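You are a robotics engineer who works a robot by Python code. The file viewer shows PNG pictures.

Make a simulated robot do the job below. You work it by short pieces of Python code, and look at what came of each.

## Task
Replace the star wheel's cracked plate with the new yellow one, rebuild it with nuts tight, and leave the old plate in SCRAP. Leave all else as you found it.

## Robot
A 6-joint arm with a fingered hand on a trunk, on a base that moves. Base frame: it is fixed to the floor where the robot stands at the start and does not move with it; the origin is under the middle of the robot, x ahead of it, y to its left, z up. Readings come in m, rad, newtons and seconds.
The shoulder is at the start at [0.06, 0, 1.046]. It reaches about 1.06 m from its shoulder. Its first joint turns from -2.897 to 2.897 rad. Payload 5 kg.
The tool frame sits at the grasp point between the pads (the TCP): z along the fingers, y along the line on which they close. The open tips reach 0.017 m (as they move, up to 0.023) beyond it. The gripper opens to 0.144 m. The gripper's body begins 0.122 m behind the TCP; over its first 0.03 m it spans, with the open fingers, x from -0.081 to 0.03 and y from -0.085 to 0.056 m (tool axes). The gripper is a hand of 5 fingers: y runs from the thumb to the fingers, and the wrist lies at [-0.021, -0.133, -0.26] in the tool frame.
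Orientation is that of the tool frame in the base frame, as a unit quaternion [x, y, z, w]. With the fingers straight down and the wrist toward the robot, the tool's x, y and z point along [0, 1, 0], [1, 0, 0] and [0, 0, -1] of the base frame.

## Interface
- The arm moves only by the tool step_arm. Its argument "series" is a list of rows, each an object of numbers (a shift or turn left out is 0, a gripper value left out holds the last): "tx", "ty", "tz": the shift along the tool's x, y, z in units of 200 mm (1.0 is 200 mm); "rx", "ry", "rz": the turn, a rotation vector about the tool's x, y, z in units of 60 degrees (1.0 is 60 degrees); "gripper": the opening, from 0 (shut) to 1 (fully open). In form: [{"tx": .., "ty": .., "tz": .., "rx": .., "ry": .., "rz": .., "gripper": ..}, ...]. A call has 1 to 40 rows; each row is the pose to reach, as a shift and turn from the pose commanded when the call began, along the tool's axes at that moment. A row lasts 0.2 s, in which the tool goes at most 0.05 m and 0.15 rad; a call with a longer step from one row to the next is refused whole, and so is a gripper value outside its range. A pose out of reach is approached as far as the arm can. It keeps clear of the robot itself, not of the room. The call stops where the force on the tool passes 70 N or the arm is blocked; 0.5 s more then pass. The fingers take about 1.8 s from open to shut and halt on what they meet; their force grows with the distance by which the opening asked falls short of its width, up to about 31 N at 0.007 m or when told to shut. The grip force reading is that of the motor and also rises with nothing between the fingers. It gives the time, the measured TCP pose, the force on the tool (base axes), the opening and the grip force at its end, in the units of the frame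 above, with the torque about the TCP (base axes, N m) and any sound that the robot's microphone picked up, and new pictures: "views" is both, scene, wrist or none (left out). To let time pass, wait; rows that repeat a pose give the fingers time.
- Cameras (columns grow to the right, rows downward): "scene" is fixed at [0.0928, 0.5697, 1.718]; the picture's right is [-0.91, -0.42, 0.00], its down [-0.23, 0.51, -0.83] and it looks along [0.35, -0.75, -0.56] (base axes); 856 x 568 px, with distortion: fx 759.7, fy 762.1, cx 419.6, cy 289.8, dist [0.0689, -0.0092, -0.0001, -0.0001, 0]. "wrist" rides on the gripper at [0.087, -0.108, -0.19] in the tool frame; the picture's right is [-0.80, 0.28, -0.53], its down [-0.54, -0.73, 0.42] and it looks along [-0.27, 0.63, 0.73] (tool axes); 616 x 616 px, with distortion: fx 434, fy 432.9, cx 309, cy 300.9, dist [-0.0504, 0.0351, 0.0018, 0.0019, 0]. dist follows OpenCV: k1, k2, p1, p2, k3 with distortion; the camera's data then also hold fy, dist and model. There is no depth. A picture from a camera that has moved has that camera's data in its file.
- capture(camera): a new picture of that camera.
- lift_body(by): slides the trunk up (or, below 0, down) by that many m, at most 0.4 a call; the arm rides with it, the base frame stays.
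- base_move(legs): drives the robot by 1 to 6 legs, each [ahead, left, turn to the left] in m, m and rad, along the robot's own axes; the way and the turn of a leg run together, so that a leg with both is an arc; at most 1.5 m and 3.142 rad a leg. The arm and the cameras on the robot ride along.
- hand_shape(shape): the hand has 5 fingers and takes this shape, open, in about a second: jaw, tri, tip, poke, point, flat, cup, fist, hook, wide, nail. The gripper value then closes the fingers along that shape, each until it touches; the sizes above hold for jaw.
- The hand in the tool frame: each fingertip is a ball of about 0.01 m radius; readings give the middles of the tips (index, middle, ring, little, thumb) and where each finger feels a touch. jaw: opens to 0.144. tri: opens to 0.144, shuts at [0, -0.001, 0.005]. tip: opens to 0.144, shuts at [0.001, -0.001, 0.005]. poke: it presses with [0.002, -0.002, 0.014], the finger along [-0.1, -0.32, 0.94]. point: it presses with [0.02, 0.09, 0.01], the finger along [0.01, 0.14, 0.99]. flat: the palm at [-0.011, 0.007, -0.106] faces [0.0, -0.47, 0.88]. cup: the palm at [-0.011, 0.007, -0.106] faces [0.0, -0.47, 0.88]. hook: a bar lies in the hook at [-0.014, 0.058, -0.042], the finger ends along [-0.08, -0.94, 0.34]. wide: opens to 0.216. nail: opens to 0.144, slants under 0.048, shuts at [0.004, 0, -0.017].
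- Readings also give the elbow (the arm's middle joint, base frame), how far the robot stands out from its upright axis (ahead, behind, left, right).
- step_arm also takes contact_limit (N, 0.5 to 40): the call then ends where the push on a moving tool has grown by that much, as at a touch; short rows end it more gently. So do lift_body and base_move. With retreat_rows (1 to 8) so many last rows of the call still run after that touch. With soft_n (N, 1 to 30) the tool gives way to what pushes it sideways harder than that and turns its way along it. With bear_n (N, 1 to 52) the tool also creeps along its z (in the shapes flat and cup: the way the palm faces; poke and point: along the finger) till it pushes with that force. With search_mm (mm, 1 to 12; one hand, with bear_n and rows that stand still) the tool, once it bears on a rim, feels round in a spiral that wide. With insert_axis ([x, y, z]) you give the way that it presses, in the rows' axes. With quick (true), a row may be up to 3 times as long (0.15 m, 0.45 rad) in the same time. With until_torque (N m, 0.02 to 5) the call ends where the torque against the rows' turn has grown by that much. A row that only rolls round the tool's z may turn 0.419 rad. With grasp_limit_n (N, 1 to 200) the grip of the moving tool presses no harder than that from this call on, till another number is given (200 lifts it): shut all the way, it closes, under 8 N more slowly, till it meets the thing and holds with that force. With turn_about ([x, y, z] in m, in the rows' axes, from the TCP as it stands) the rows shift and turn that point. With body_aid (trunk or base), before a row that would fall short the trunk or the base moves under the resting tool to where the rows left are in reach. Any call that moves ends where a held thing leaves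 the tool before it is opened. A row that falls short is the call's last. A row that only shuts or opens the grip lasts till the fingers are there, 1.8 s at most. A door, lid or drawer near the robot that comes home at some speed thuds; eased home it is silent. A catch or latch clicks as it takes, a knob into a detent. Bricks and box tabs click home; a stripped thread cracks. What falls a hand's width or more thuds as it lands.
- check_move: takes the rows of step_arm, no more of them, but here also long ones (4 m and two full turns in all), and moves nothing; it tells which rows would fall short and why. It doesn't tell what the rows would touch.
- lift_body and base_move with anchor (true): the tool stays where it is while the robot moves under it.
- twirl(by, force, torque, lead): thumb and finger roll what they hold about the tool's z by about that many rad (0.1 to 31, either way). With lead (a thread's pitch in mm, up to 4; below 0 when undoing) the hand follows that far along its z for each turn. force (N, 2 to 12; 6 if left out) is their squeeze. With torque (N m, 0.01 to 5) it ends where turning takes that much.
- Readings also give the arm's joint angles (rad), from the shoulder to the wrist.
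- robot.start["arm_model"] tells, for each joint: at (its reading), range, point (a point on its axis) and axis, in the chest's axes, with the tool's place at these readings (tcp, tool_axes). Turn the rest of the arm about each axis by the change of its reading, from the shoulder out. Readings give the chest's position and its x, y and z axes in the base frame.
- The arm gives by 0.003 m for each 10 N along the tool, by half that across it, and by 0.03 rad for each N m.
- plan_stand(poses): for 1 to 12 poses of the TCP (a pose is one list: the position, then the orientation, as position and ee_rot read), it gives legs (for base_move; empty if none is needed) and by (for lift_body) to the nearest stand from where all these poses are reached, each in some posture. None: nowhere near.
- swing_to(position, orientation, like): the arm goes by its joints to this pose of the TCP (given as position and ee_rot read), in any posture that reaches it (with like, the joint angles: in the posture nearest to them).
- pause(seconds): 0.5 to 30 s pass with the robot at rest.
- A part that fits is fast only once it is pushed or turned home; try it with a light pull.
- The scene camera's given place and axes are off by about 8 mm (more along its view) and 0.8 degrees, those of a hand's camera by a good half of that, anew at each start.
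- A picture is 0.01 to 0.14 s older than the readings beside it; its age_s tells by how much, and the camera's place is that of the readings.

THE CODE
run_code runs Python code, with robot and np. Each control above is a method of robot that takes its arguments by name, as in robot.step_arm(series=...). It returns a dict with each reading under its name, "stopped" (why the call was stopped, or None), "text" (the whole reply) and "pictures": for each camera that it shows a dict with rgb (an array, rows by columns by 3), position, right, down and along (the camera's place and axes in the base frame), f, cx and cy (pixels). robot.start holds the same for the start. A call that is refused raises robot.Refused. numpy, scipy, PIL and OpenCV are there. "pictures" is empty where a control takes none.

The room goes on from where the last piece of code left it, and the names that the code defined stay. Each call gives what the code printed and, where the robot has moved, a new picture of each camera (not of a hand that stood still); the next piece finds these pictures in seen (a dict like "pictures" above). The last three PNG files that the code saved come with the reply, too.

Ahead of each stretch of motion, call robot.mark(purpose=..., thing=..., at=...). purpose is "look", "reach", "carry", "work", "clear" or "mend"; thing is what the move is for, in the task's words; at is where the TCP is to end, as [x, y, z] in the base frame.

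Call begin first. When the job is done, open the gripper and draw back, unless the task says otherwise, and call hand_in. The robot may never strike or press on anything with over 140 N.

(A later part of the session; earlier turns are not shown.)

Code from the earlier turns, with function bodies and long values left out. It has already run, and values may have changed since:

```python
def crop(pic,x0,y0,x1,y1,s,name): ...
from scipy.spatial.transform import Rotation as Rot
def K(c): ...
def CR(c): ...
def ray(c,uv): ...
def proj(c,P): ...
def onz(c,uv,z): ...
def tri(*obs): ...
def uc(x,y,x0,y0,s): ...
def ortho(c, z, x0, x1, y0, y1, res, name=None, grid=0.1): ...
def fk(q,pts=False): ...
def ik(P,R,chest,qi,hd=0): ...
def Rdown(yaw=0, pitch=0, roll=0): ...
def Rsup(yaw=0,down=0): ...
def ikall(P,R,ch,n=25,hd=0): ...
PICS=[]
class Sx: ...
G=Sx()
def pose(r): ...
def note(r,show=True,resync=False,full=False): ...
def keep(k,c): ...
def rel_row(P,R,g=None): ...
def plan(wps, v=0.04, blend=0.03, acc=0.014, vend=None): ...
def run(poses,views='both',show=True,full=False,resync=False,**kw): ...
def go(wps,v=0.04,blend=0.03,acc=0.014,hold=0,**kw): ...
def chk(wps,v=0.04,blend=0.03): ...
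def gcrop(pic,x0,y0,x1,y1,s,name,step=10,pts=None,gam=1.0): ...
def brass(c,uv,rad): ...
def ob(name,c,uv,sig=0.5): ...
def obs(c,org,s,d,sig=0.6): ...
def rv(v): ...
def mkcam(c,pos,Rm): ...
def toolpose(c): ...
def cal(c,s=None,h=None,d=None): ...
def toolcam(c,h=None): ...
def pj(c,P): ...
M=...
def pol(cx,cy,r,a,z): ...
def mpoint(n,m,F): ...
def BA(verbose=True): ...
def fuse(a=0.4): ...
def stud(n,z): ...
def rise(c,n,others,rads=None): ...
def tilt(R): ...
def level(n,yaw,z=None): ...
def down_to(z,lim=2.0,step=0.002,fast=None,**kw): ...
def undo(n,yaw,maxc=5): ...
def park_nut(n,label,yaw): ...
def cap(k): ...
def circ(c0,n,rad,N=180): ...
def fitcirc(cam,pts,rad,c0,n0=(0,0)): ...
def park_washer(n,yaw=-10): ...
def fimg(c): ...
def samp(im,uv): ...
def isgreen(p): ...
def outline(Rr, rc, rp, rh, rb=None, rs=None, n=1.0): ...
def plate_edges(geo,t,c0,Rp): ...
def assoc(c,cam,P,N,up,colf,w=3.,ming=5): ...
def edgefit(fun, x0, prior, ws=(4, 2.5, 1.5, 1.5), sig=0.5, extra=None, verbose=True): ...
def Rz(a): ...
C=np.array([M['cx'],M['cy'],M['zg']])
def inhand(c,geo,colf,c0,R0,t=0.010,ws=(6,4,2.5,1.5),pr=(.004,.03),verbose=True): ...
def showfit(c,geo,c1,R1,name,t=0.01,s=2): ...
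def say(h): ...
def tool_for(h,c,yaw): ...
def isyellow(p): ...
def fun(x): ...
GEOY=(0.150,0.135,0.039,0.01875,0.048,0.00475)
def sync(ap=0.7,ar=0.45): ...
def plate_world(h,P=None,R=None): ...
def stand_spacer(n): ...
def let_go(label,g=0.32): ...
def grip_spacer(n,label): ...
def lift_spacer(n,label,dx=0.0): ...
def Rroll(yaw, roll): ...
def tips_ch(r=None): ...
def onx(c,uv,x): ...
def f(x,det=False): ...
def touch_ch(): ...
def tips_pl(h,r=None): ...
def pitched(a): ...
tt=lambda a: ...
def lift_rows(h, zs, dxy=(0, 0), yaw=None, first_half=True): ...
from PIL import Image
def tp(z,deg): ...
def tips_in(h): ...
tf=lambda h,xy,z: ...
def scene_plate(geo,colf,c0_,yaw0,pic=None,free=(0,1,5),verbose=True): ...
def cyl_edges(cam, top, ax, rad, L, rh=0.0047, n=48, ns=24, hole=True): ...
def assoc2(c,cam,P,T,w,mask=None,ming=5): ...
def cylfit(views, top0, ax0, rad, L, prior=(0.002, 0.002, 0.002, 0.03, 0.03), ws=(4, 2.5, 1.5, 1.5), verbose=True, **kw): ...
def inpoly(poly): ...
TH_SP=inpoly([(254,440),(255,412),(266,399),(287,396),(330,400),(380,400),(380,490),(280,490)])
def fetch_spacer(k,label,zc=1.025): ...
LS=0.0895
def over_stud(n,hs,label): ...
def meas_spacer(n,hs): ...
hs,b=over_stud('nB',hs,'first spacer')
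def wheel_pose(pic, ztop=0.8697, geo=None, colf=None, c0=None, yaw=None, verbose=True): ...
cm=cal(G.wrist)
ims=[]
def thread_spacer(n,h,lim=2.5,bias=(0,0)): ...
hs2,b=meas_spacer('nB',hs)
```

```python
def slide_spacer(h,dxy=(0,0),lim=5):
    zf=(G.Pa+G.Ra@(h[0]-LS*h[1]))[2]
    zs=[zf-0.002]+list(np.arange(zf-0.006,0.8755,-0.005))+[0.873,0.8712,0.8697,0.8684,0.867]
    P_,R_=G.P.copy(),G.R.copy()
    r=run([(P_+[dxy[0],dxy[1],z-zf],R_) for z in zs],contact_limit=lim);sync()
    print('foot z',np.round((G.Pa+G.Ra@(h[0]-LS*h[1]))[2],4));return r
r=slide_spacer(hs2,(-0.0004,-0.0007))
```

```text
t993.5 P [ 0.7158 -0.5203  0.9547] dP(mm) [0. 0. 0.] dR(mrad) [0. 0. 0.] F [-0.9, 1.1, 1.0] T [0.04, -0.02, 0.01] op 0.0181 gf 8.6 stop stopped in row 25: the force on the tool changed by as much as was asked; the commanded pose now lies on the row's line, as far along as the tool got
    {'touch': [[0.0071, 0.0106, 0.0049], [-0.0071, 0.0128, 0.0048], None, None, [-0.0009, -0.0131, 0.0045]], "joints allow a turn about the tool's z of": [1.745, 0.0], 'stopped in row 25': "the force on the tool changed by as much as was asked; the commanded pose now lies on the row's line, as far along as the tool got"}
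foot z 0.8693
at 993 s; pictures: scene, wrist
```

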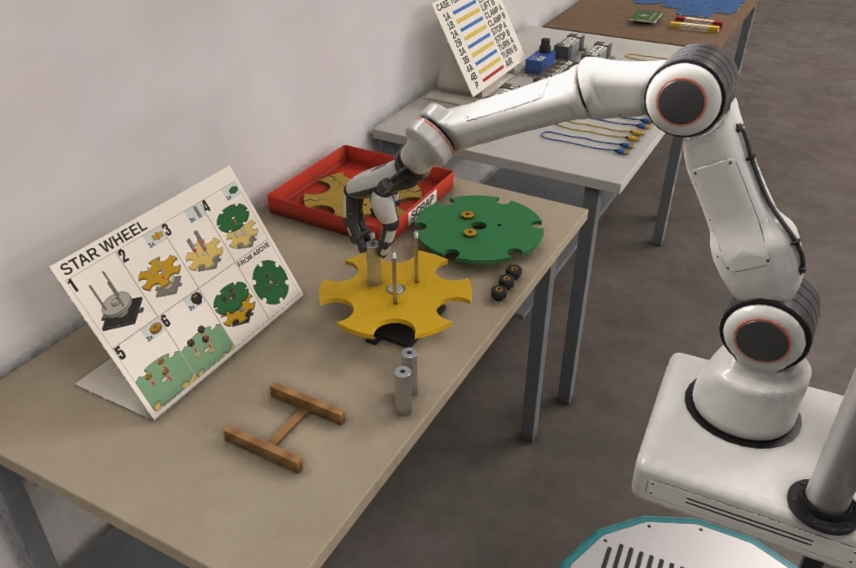

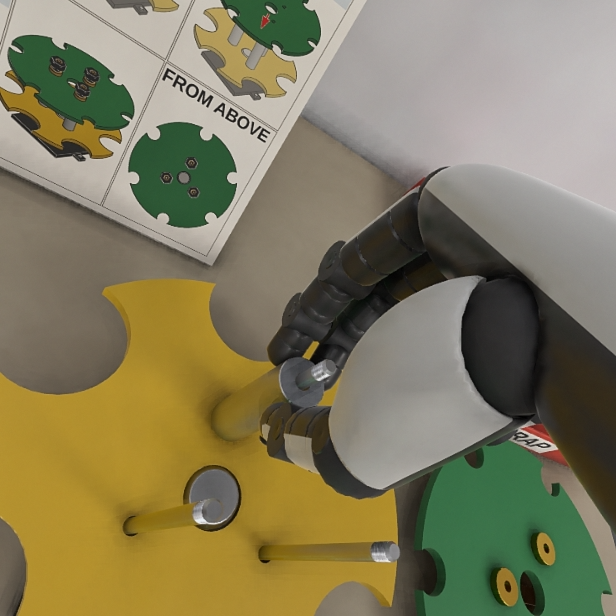

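```python
let_go('first spacer');sync()
r=fetch_spacer('sR','second spacer')
hs=cylfit([(G.wrist,toolcam(G.wrist),TH_SP)],np.array([0,0,-0.004]),np.array([0,0,-1.]),0.0138,LS,prior=(.002,.002,.0005,.01,.01))
if r['grip_force']>4 and 0.015<r['opening']<0.023:
    hs,b=over_stud('nR',hs,'second spacer')
```

```text
t995.8 P [ 0.7152 -0.5218  0.9553] dP(mm) [-1.1 -0.9  0.6] dR(mrad) [ 0.3  0.8 -0.9] F [-0.1, 0.2, -0.4] T [0.0, 0.0, -0.01] op 0.0465 gf 0.1 stop None
    {'mean force': [0.05, -0.07, 0.36], "joints allow a turn about the tool's z of": [1.745, 0.0]}
t998.9 P [ 0.5457 -0.3301  0.9186] dP(mm) [-1.7  1.4 -1.9] dR(mrad) [-2.4  3.2 -2. ] F [-0.7, 0.0, 0.3] T [0.02, -0.08, -0.01] op 0.0464 gf 0.0 stop None
    {"joints allow a turn about the tool's z of": [3.316, -0.175]}
n [130] rms 0.395 top [ 0.    1.54 29.67] axis [-0.0034 -0.0013 -1.    ] bottom [  0.31   1.65 119.17] sd [0.19 0.25 0.48 2.11 1.95]
move [  1.   -0.4 -33.7]
t1000.6 P [ 0.5468 -0.33    0.8866] dP(mm) [-0.2  1.5  0.9] dR(mrad) [-2.4  3.2 -2. ] F [0.1, 0.6, -0.4] T [0.01, 0.0, -0.01] op 0.0464 gf 0.1 stop None
    {"joints allow a turn about the tool's z of": [3.316, -0.175]}
t1002.5 P [ 0.5465 -0.3297  0.8862] dP(mm) [-0.4  0.7 -0.1] dR(mrad) [-1.7 -1.1 -1.1] F [-0.2, -0.4, 0.1] T [-0.02, -0.01, -0.01] op 0.0198 gf 6.9 stop None
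    {'mean force': [0.12, 0.0, 0.22], 'touch': [[0.0065, 0.011, 0.0064], [-0.0066, 0.0128, 0.0038], None, None, [-0.0012, -0.0113, 0.0041]], "joints allow a turn about the tool's z of": [3.316, -0.175]}
n [95] rms 0.337 top [-0.81  0.19 -3.83] axis [ 0.0001  0.0033 -1.    ] bottom [-0.82 -0.11 85.67] sd [0.19 0.28 0.42 2.82 2.96]
t1005.9 P [ 0.6434 -0.5565  1.0759] dP(mm) [ 0.6 -0.   0.2] dR(mrad) [ 0.  0. -2.] F [0.0, 0.3, -1.3] T [0.01, -0.03, 0.01] op 0.0175 gf 9.5 stop None
    {'touch': [[0.0078, 0.0109, 0.0062], [-0.007, 0.013, 0.0053], None, None, [0.0004, -0.0124, 0.0038]], "joints allow a turn about the tool's z of": [1.92, -1.92]}
n [110] rms 0.287 top [-0.48  0.1  -3.68] axis [-0.0104  0.0039 -0.9999] bottom [ 0.45 -0.25 85.81] sd [0.17 0.24 0.35 1.95 1.6 ]
wrist: bottom off stud mm [1.   0.66 4.39] axis [ 0.0012 -0.0116  0.9999]
scene: bottom off stud mm [ 2.27 -0.52  4.42]
at 1006 s; pictures: scene, wrist, w.png, s.png
```

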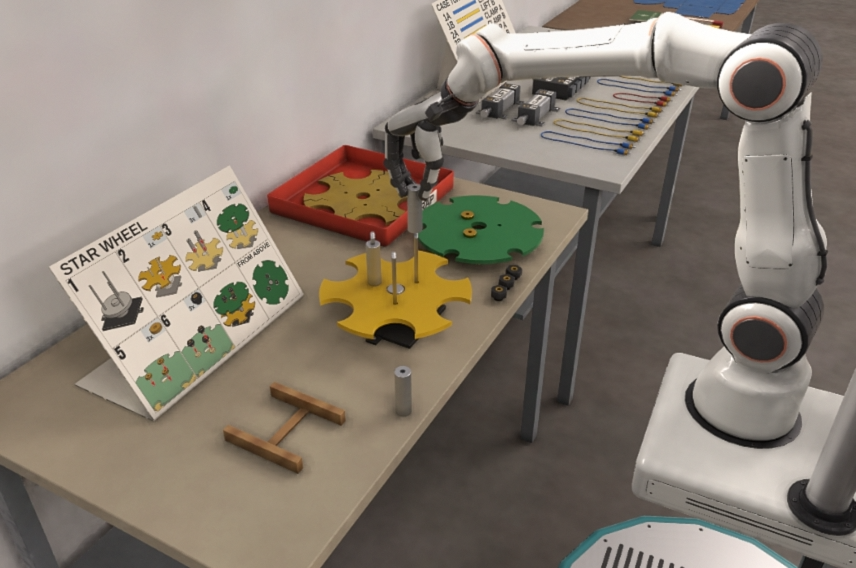

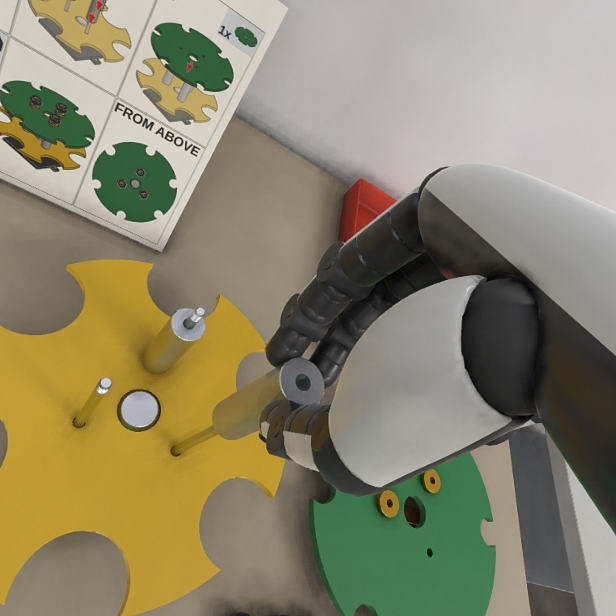

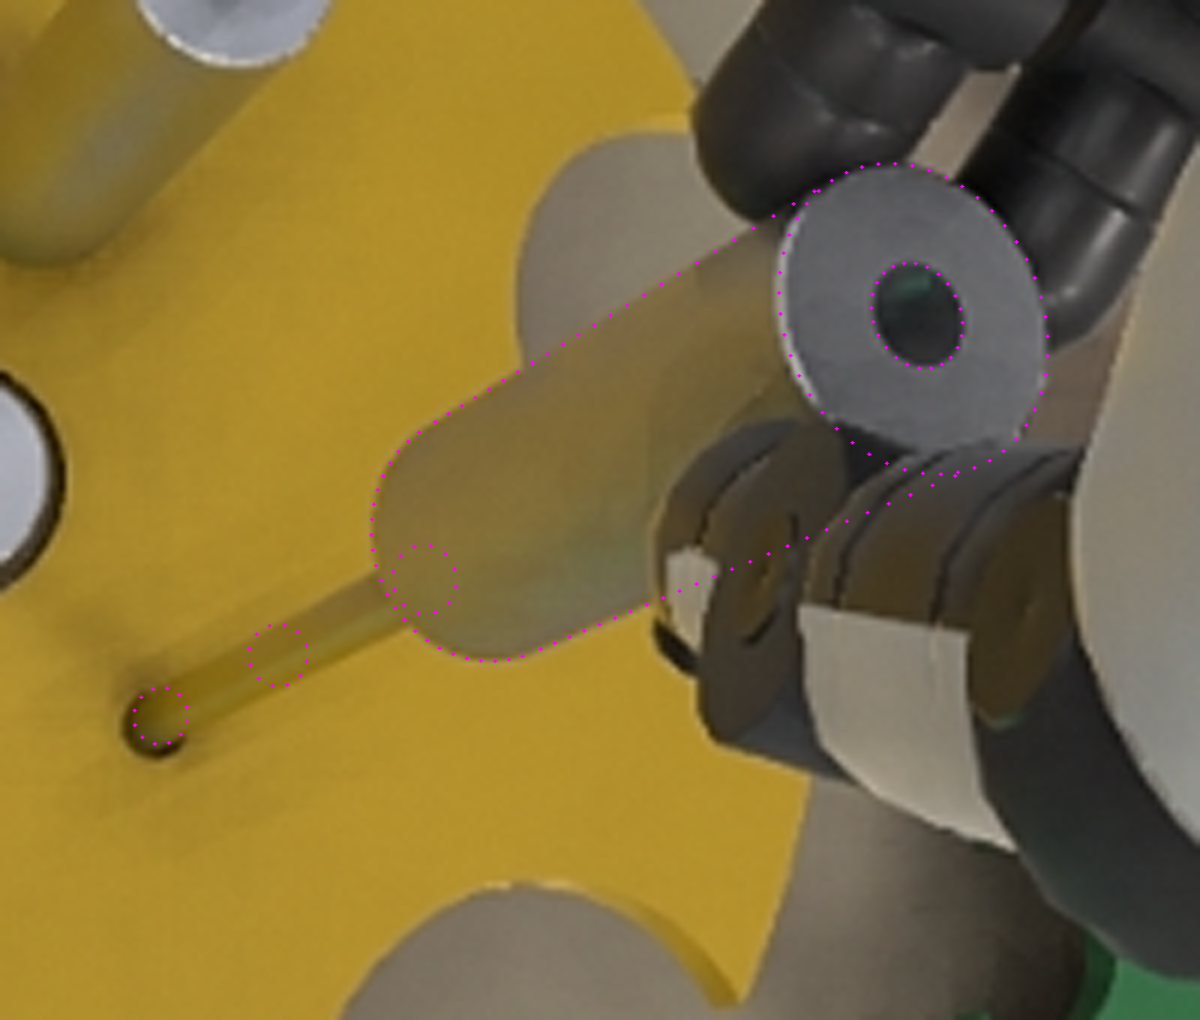

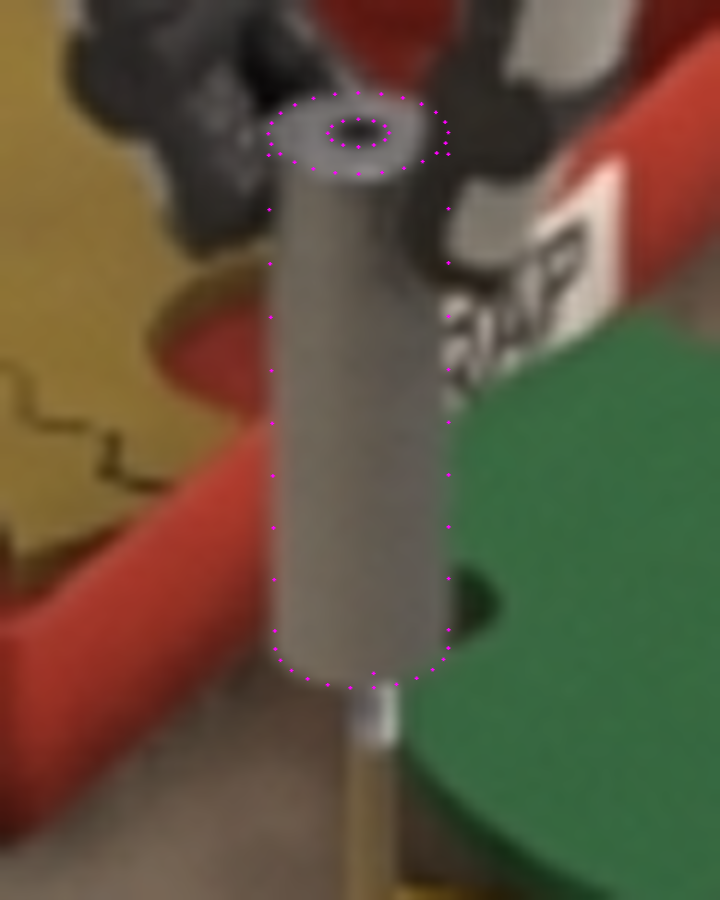

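```python
r=thread_spacer('nR',hs,lim=4.5,bias=(-0.0004,-0.0002))
```

```text
t1012.9 P [ 0.6417 -0.5574  0.956 ] dP(mm) [0. 0. 0.] dR(mrad) [0. 0. 0.] F [-0.7, 1.5, 0.3] T [-0.02, 0.0, 0.01] op 0.0175 gf 8.9 stop stopped in row 32: the force on the tool changed by as much as was asked; the commanded pose now lies on the row's line, as far along as the tool got
    {'touch': [[0.0085, 0.0116, 0.0061], [-0.007, 0.0129, 0.005], None, None, [-0.0006, -0.0111, 0.0036]], "joints allow a turn about the tool's z of": [0.0, 0.0], 'stopped in row 32': "the force on the tool changed by as much as was asked; the commanded pose now lies on the row's line, as far along as the tool got"}
foot z 0.8698
at 1013 s; pictures: scene, wrist
```

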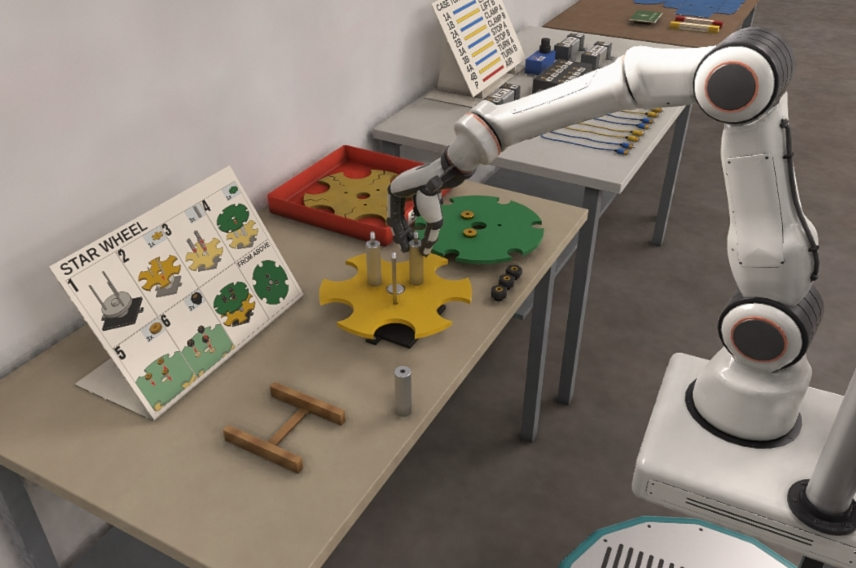

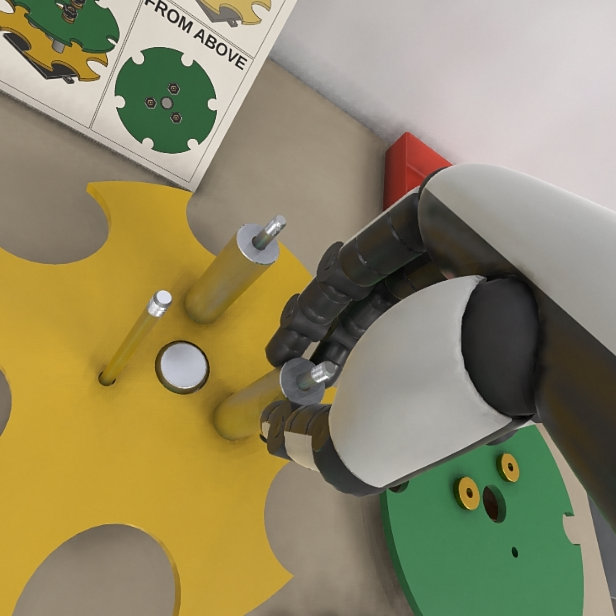

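```python
let_go('second spacer');sync()
r=fetch_spacer('sL','third spacer')
hs=cylfit([(G.wrist,toolcam(G.wrist),TH_SP)],np.array([0,0,-0.004]),np.array([0,0,-1.]),0.0138,LS,prior=(.002,.002,.0005,.01,.01))
if r['grip_force']>4 and 0.015<r['opening']<0.023:
    hs,b=over_stud('nL',hs,'third spacer')
```

```text
t1014.6 P [ 0.6416 -0.5571  0.9558] dP(mm) [-0.1  0.7  0.2] dR(mrad) [-1.9  0.8 -1.1] F [-0.1, -0.1, -0.2] T [0.0, 0.01, -0.03] op 0.0464 gf 0.0 stop None
    {'mean force': [-0.14, 0.15, 0.32], "joints allow a turn about the tool's z of": [0.0, 0.0]}
t1018.4 P [ 0.536  -0.2831  0.9209] dP(mm) [0.3 0.5 0.4] dR(mrad) [-2.4  3.2  5.2] F [0.1, 0.2, 0.3] T [0.02, 0.0, 0.03] op 0.0464 gf 0.2 stop None
    {"joints allow a turn about the tool's z of": [3.316, -0.349]}
n [132] rms 0.345 top [ 1.1   0.47 31.37] axis [-0.0024 -0.0014 -1.    ] bottom [  1.31   0.6  120.87] sd [0.18 0.24 0.46 1.76 1.72]
move [  0.3   1.  -35.4]
t1020.1 P [ 0.5356 -0.2822  0.884 ] dP(mm) [-0.4  0.7 -1.7] dR(mrad) [-2.4  3.2  5.2] F [-0.5, -0.8, 0.0] T [-0.04, -0.02, 0.01] op 0.0464 gf 0.1 stop None
    {"joints allow a turn about the tool's z of": [3.316, -0.349]}
t1022.2 P [ 0.5353 -0.2822  0.8854] dP(mm) [-0.4  0.2  0.9] dR(mrad) [-1.3  1.7  0.1] F [0.2, -0.7, 0.0] T [0.01, -0.01, -0.01] op 0.0185 gf 7.7 stop None
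    {'mean force': [0.16, -0.04, -0.06], 'touch': [[0.0067, 0.0126, 0.0058], [-0.0064, 0.0135, 0.0049], None, None, [-0.0003, -0.0126, 0.0028]], "joints allow a turn about the tool's z of": [3.316, -0.349]}
n [110] rms 0.283 top [-0.37  1.24 -3.83] axis [-0.0059  0.0034 -1.    ] bottom [ 0.15  0.93 85.67] sd [0.19 0.27 0.4  2.23 2.09]
t1026.3 P [ 0.6468 -0.4728  1.0753] dP(mm) [-0.4  1.4 -0.4] dR(mrad) [ 1.2 -1.6 -4.8] F [0.8, 0.3, -1.6] T [-0.02, -0.03, 0.01] op 0.0183 gf 8.5 stop None
    {'touch': [[0.008, 0.0113, 0.0064], [-0.0063, 0.0139, 0.0051], None, None, [0.0002, -0.013, 0.0038]], "joints allow a turn about the tool's z of": [1.745, -2.094]}
n [111] rms 0.318 top [ 0.14  1.64 -3.73] axis [-0.0124  0.0194 -0.9997] bottom [ 1.25 -0.1  85.75] sd [0.17 0.24 0.35 1.98 1.86]
wrist: bottom off stud mm [-0.67  2.2   3.9 ] axis [ 0.0134 -0.0176  0.9998]
scene: bottom off stud mm [ 0.62 -0.72  3.96]
at 1026 s; pictures: scene, wrist, w.png, s.png
```

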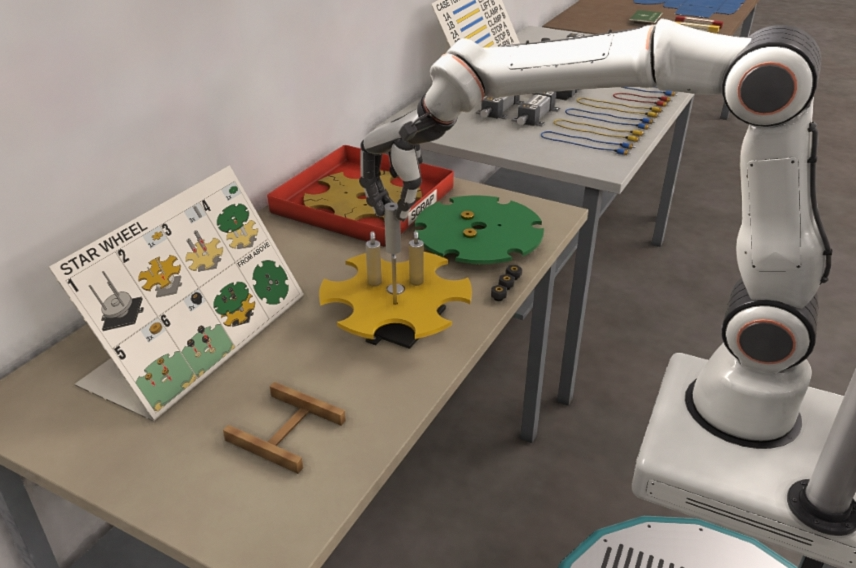

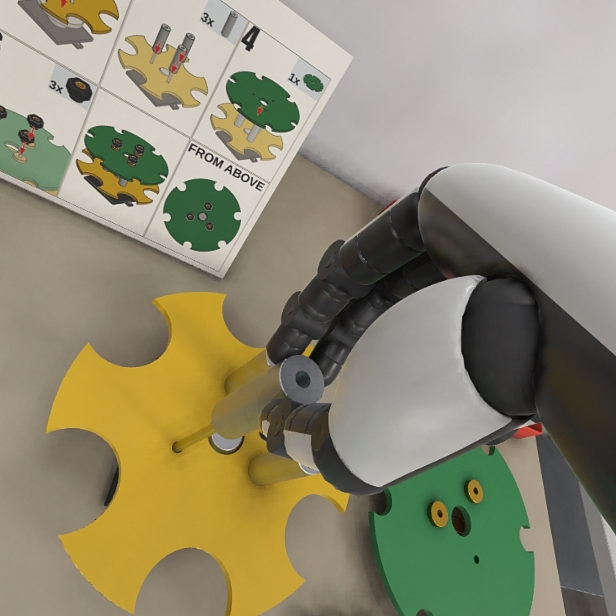

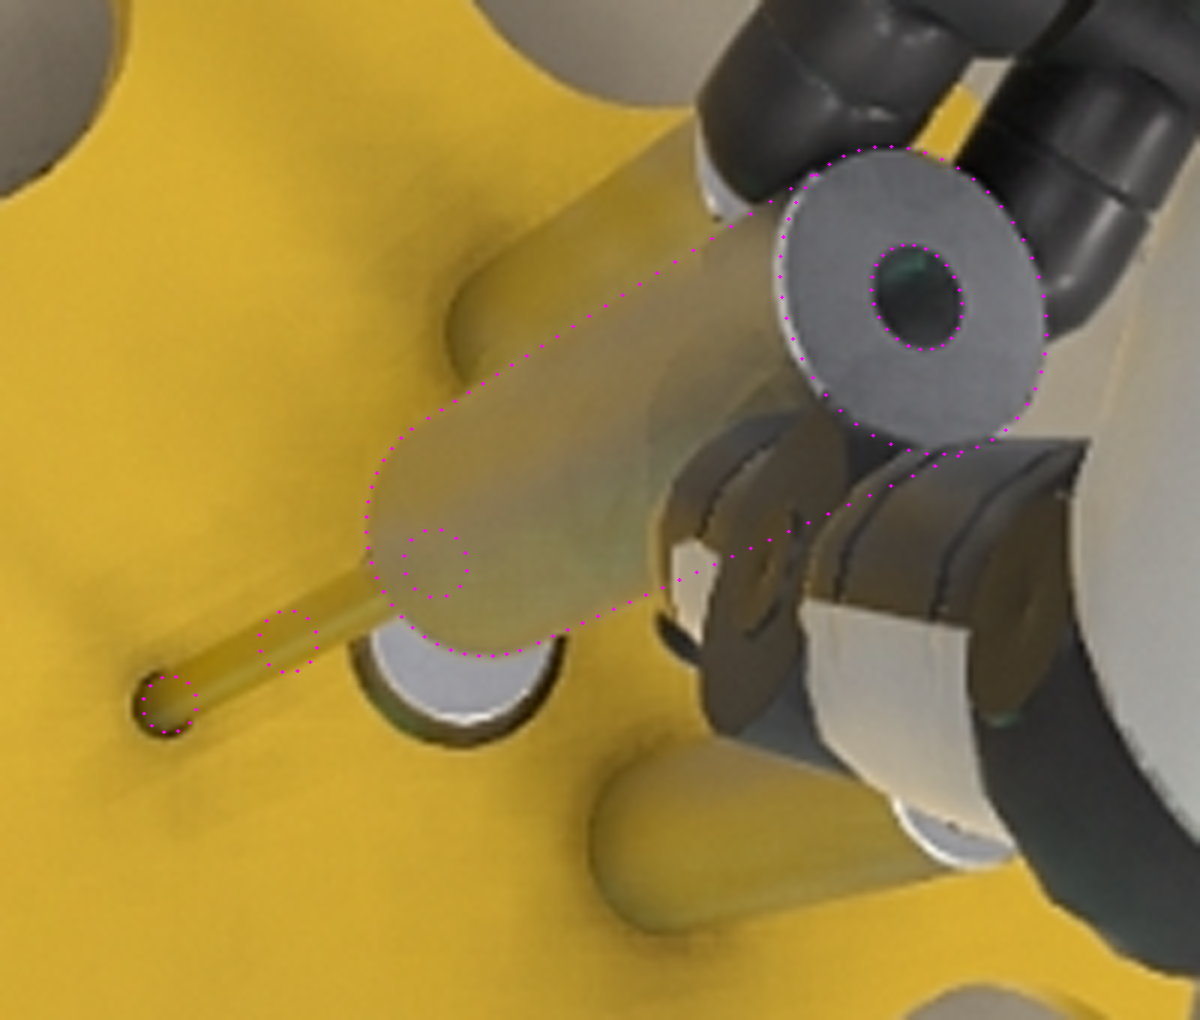

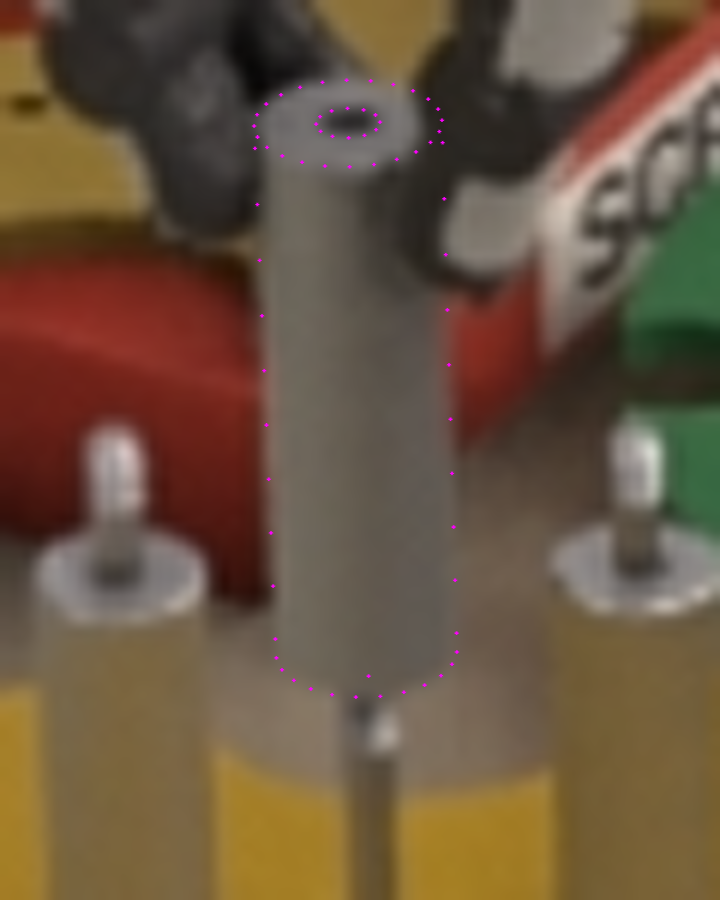

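```python
h=wheel_pose(G.wrist)
r=thread_spacer('nL',hs,lim=4.5,bias=(0,0.0004))
```

```text
plate seen at [-0.37  0.27 -0.68] rot [ 0.5 -0.8 -6.4]
t1028.6 P [ 0.6456 -0.4738  1.0594] dP(mm) [0. 0. 0.] dR(mrad) [0. 0. 0.] F [0.2, 0.1, 0.2] T [0.01, 0.0, -0.01] op 0.0187 gf 9.2 stop stopped in row 9: the force on the tool changed by as much as was asked; the commanded pose now lies on the row's line, as far along as the tool got
    {'touch': [[0.008, 0.0127, 0.0057], [-0.0062, 0.0141, 0.0046], None, None, [0.0006, -0.0107, 0.0036]], "joints allow a turn about the tool's z of": [1.92, -2.094], 'stopped in row 9': "the force on the tool changed by as much as was asked; the commanded pose now lies on the row's line, as far along as the tool got"}
foot z 0.9729
at 1029 s; pictures: scene, wrist
```

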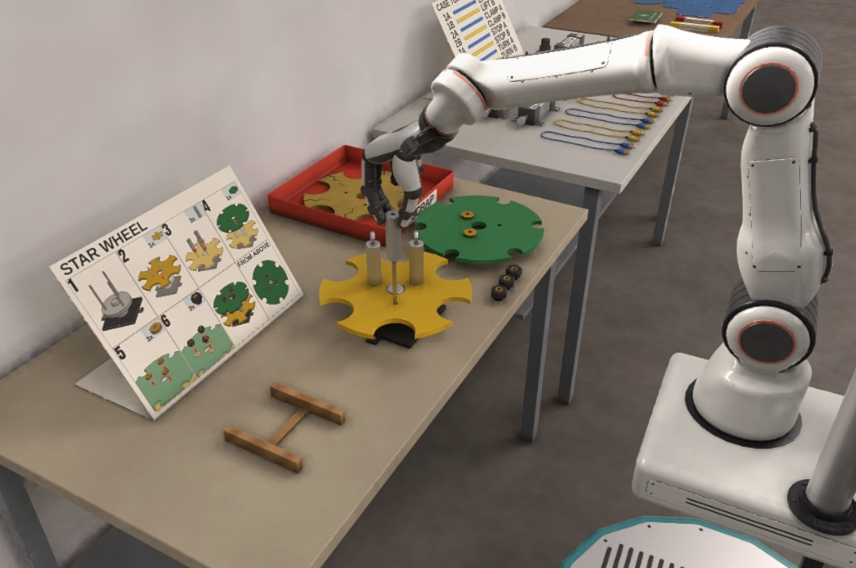

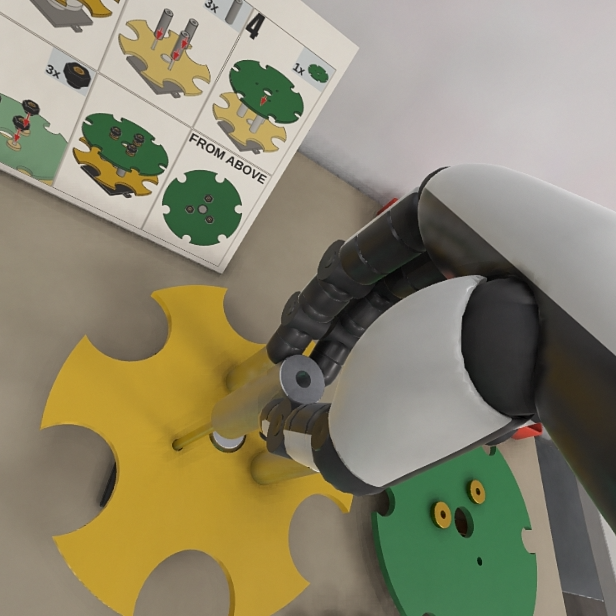

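```python
hs2,b=meas_spacer('nL',hs);h=wheel_pose(G.wrist)
```

```text
n [110] rms 0.287 top [-0.11  1.9  -3.7 ] axis [-0.0172  0.0213 -0.9996] bottom [ 1.43 -0.01 85.77] sd [0.16 0.23 0.34 1.96 2.01]
wrist: bottom off stud mm [ -0.37  -0.18 -12.16] axis [ 0.0018 -0.0042  1.    ]
scene: bottom off stud mm [  0.56  -2.37 -12.11]
plate seen at [-0.62  0.56 -0.17] rot [ 2.2 -0.7 -7.3]
at 1029 s; pictures: w.png, s.png
```

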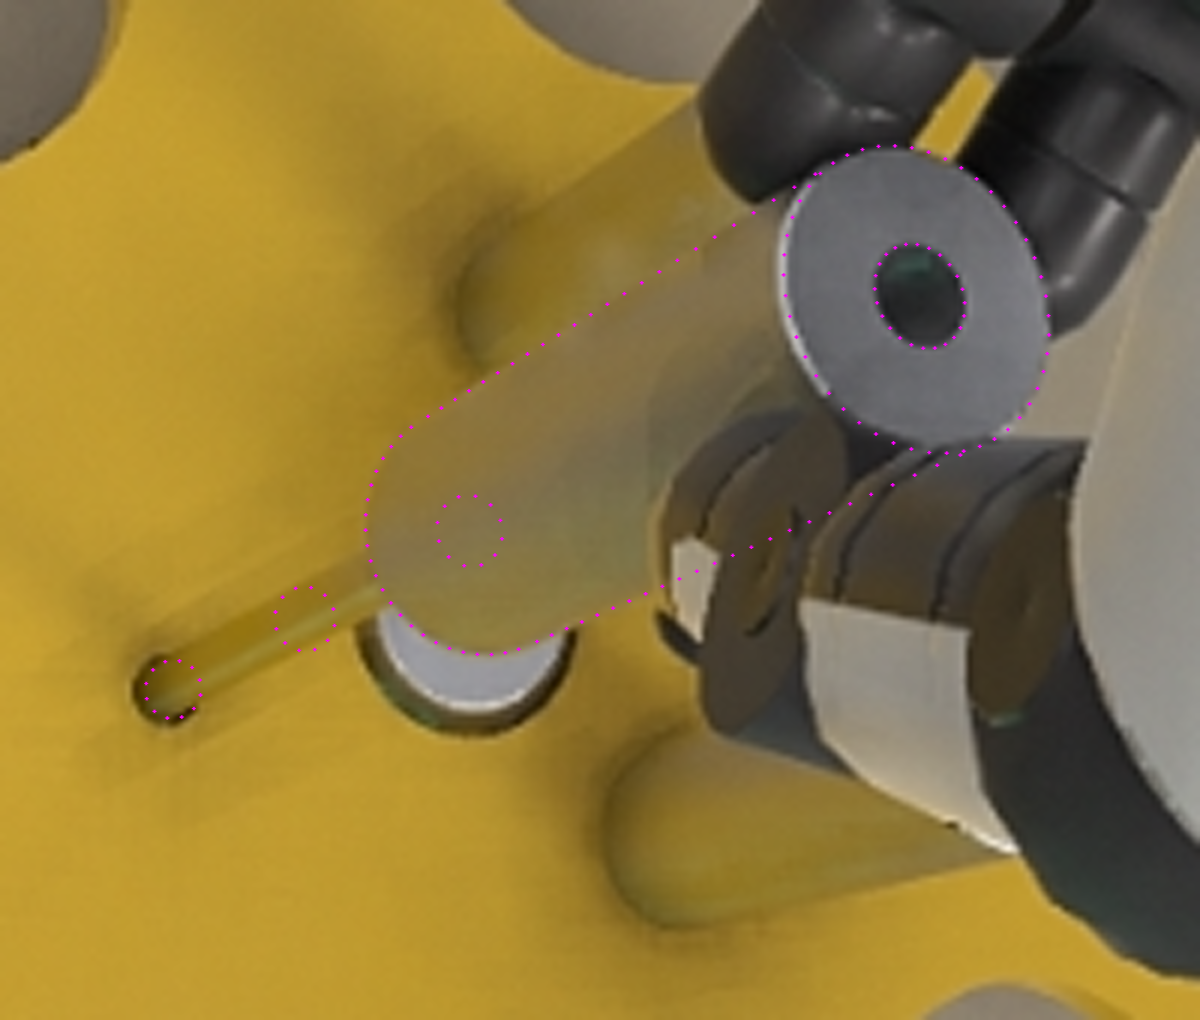

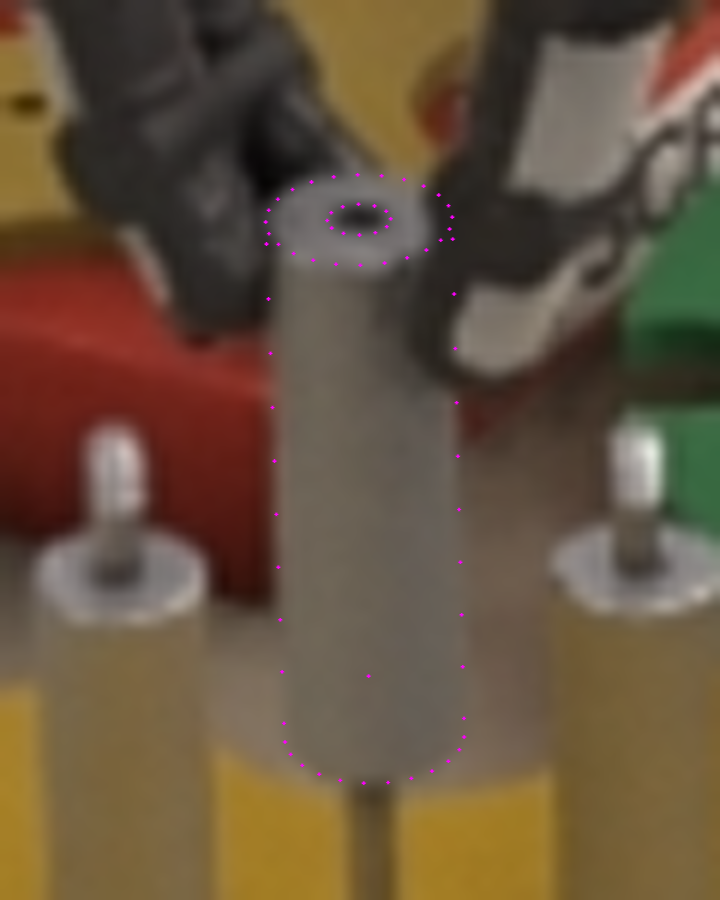

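```python
r=slide_spacer(hs2,(0.0002,0.0008))
```

```text
t1029.7 P [ 0.6452 -0.4738  1.059 ] dP(mm) [0. 0. 0.] dR(mrad) [0. 0. 0.] F [-0.6, 0.4, 1.3] T [-0.04, -0.02, 0.02] op 0.0187 gf 9.0 stop stopped in row 3: the force on the tool changed by as much as was asked; the commanded pose now lies on the row's line, as far along as the tool got
    {'touch': [[0.008, 0.013, 0.006], [-0.0062, 0.0137, 0.0045], None, None, [-0.0008, -0.0107, 0.0043]], "joints allow a turn about the tool's z of": [1.92, -2.094], 'stopped in row 3': "the force on the tool changed by as much as was asked; the commanded pose now lies on the row's line, as far along as the tool got"}
foot z 0.9734
at 1030 s; pictures: scene, wrist
```

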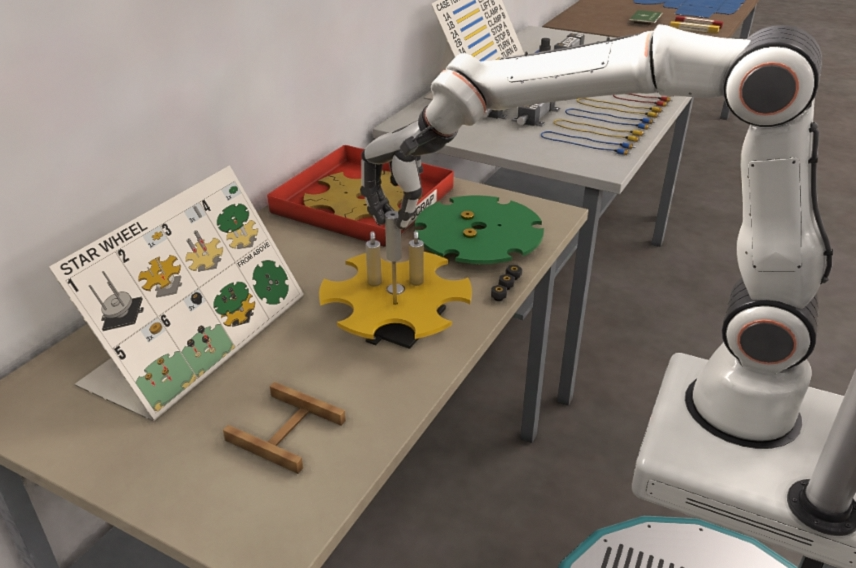

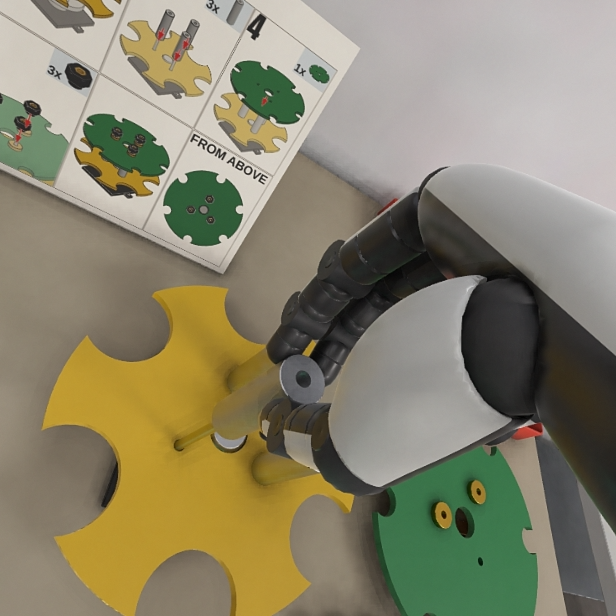

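```python
hs3,b=meas_spacer('nL',hs);h=wheel_pose(G.wrist)
# direct: the stud's two side lines against the spacer's foot, in the hand camera
def stud_in_pic(n,z0,z1,pic=None):
    pic=G.wrist if pic is None else pic;cam=cal(pic)
    P,T,K=cyl_edges(cam,stud(n,z1),np.array([0,0,1.]),0.004,z1-z0,hole=False,ns=30);m=K==2;P,T=P[m],T[m]
    i,q,nn,wt=assoc2(pic,cam,P,T,2.5);e=((q-pj(cam,P[i]))*nn).sum(1)
    v=stud(n,z1)-cam['position'];lat=np.cross([0,0,1.],v);lat/=np.linalg.norm(lat);k=((pj(cam,P[i]+0.001*lat)-pj(cam,P[i]))*nn).sum(1)
    a=np.median((e/k)[i<30]);b=np.median((e/k)[i>=30]);print('stud lateral shift mm',np.round((a+b)/2,2),'along',np.round(lat,2),'sides',np.round([a,b],2))
stud_in_pic('nL',0.88,0.925)
print(G.r['text'][:400])
```

```text
n [111] rms 0.305 top [-0.06  1.92 -3.77] axis [-0.0089  0.0237 -0.9997] bottom [ 0.74 -0.21 85.7 ] sd [0.17 0.24 0.35 2.   1.97]
wrist: bottom off stud mm [ -0.87  -0.45 -11.55] axis [0.0052 0.0044 1.    ]
scene: bottom off stud mm [ -0.48  -0.7  -11.54]
plate seen at [-0.56 -0.42  0.58] rot [ 0.6 -1.1 -4.9]
stud lateral shift mm -0.22 along [ 0.78  0.63 -0.  ] sides [-0.14 -0.29]
clock: 1029.7
position: [0.6452, -0.4738, 1.059]
ee_rot: [0.794, 0.608, 0.001, 0.012]
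ft_force: [-0.6, 0.4, 1.3]
wrist_torque: [-0.04, -0.02, 0.02]
opening: 0.0187
grip_force: 9.0
shape: tri
fingertips: [[0.0131, 0.0177, 0.0052], [-0.0117, 0.019, 0.0049], [-0.0364, -0.006, -0.0933], [-0.0517, -0.008, -0.1001], [0.0001, -0.0205, 0.0044]]
touch: [[0.008, 0.013, 0.006], [-0.0062, 0.0137, 0.0045], -,
at 1030 s; pictures: w.png, s.png
```

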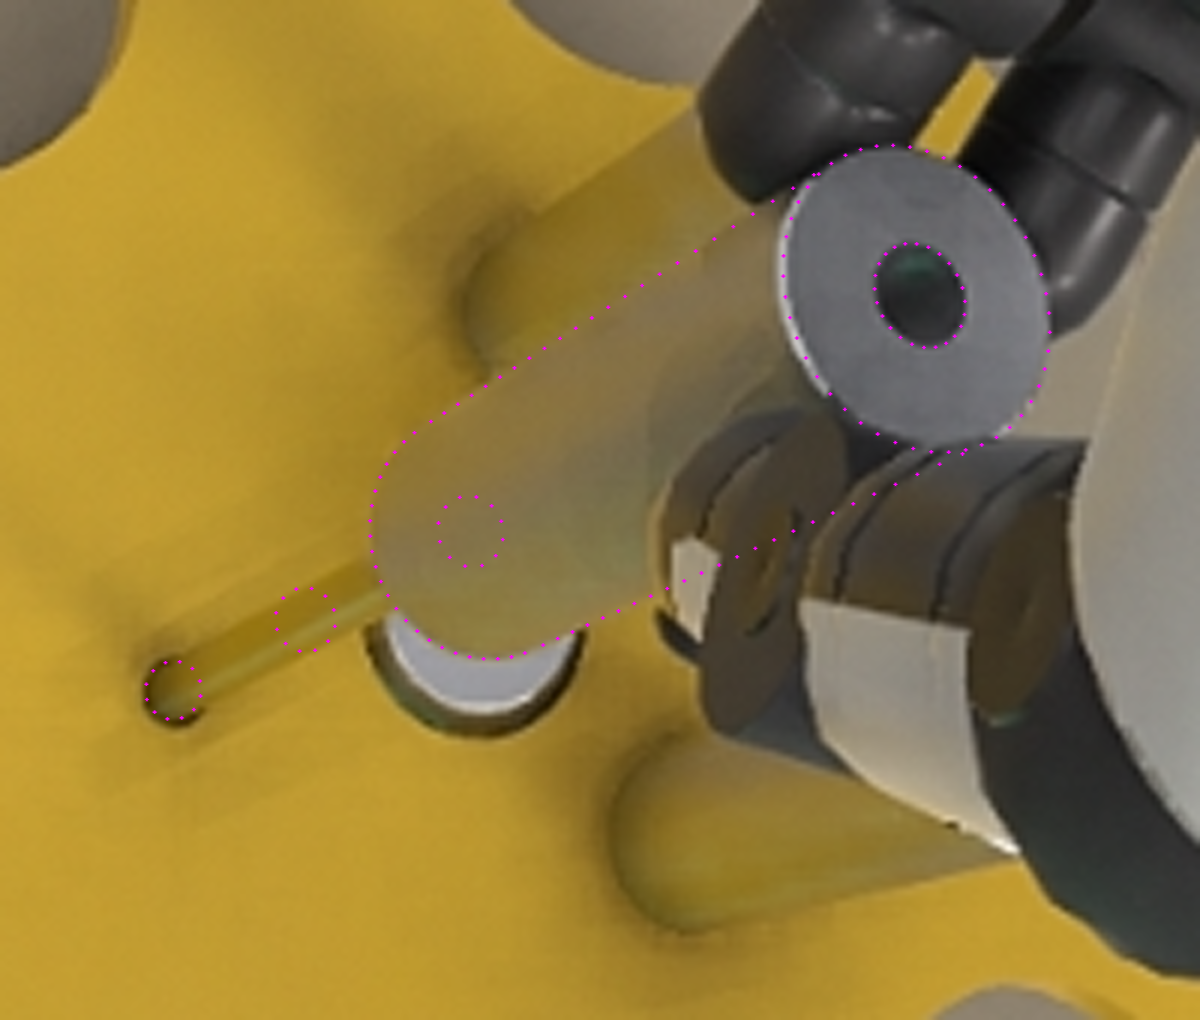

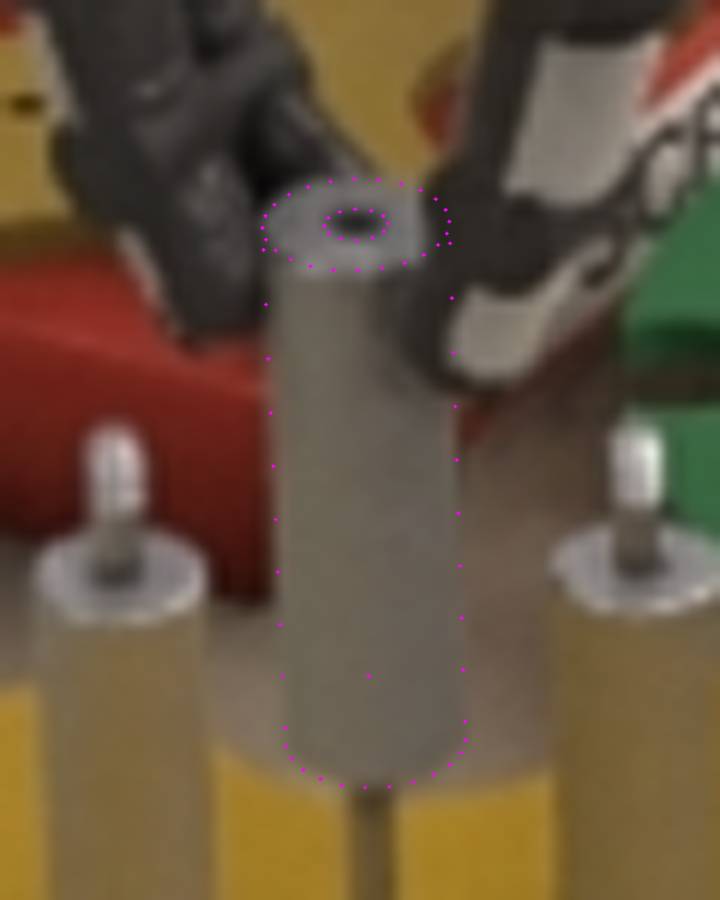

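```python
P_,R_=G.P.copy(),G.R.copy()
r=run([(P_+[0.0002,0,0.0016],R_),(P_+[0.0008,0.0001,0.0016],R_)],views=None)
G.Pa=G.Pa+[0.0008,0.0001,0.0016]
r=slide_spacer(hs3,(0,0))
```

```text
t1030.2 P [ 0.6454 -0.4738  1.0594] dP(mm) [-1.4 -0.1 -1.3] dR(mrad) [-1.   2.4 -2.5] F [-0.4, 0.5, -1.7] T [0.01, -0.01, 0.02] op 0.0187 gf 9.6 stop None
    {'touch': [[0.0083, 0.0114, 0.0059], [-0.0059, 0.0137, 0.0049], None, None, [-0.0001, -0.0109, 0.0037]], "joints allow a turn about the tool's z of": [1.92, -2.094]}
t1031.4 P [ 0.6467 -0.473   1.0586] dP(mm) [0. 0. 0.] dR(mrad) [0. 0. 0.] F [-0.2, 1.0, 1.4] T [-0.02, 0.02, -0.04] op 0.0184 gf 9.1 stop stopped in row 3: the force on the tool changed by as much as was asked; the commanded pose now lies on the row's line, as far along as the tool got
    {'touch': [[0.0076, 0.0118, 0.0057], [-0.0062, 0.0136, 0.0054], None, None, [-0.0002, -0.0112, 0.0034]], "joints allow a turn about the tool's z of": [1.92, -2.094], 'stopped in row 3': "the force on the tool changed by as much as was asked; the commanded pose now lies on the row's line, as far along as the tool got"}
foot z 0.9731
at 1031 s; pictures: scene, wrist
```

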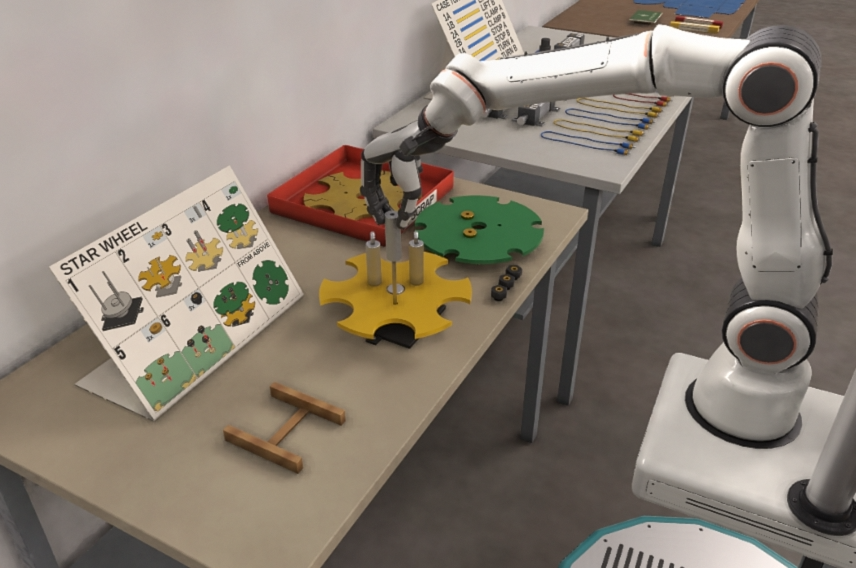

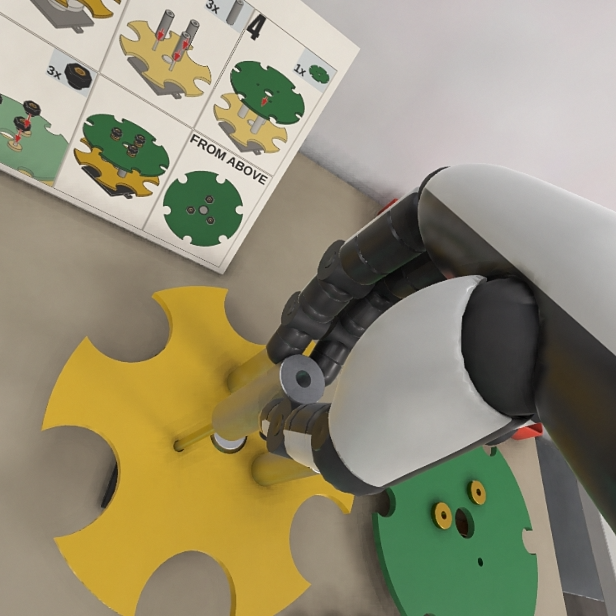

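```python
def platecam(pic):
    # camera in the frame where the seated plate is exactly at C, yaw th
    h=wheel_pose(pic,verbose=False);Rw=Rz(M['th']);R=Rw@h[1].T;P=np.r_[C[:2],0.8697]-R@h[0]
    tc=toolcam(pic);return P,R,mkcam(pic,P+R@tc['position'],R@np.c_[tc['right'],tc['down'],tc['along']])
ws_=[p for p in PICS if p['cam']=='wrist' and p['P'][2]>1.05 and p['id']>150 and abs(p['tips'][0][1]-0.018)<0.004 and p['P'][2]<1.08]
PC={}
for p in ws_:
    P_,R_,cm=PC[p['id']]=platecam(p)
    h=cylfit([(p,toolcam(p),TH_SP)],np.array([0,0.001,-0.0038]),np.array([0,0,-1.]),0.0138,LS,prior=(.002,.002,.0003,.03,.03),verbose=False)
    b=P_+R_@(h[0]-LS*h[1]);n=min(('nB','nL','nR'),key=lambda n:np.linalg.norm(stud(n,0.985)-b))
    print(p['id'],n,'foot',np.round((b-stud(n,0.985))*1e3,2),'TCP',np.round((P_-stud(n,1.059))*1e3,2),'axis',np.round(R_@h[1],4))
# stud places in the plate frame, from their side lines in several pictures
for n in('nB','nL','nR'):
    vs=[(p,PC[p['id']][2],None) for p in ws_[:3]] 
    if n=='nL':
        t_,a_=cylfit(vs,stud(n,0.984),np.array([0,0,1.]),0.004,0.112,prior=(.001,.001,.0002,.0005,.0005),ws=(2,1.5),hole=False,n=8,ns=40,verbose=False);print(n,np.round((t_-stud(n,0.984))*1e3,2))
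```

```text
177 nB foot [-1.14  0.03  5.02] TCP [-0.57 -0.49 16.73] axis [ 0.0133 -0.0091  0.9999]
179 nB foot [  0.62   0.67 -12.45] TCP [-0.18  0.94 -0.78] axis [-0.0023  0.0003  1.    ]
187 nR foot [2.14 0.69 4.77] TCP [ 2.25  0.27 16.55] axis [ 0.0008 -0.0099  1.    ]
195 nL foot [-0.5   1.86  4.6 ] TCP [-0.83  0.61 16.32] axis [ 0.0142 -0.0169  0.9998]
197 nL foot [ -0.    -0.64 -11.98] TCP [-1.51 -0.32 -0.3 ] axis [ 0.0022 -0.0016  1.    ]
199 nL foot [ -0.42  -0.05 -12.07] TCP [-1.63  0.86 -0.44] axis [0.006  0.0054 1.    ]
201 nL foot [ -0.42  -0.3  -11.97] TCP [-0.92  0.68 -0.37] axis [0.0154 0.0062 0.9999]
nL [ 0.02  0.19 -0.16]
at 1031 s; pictures: none, as the robot has not moved
```

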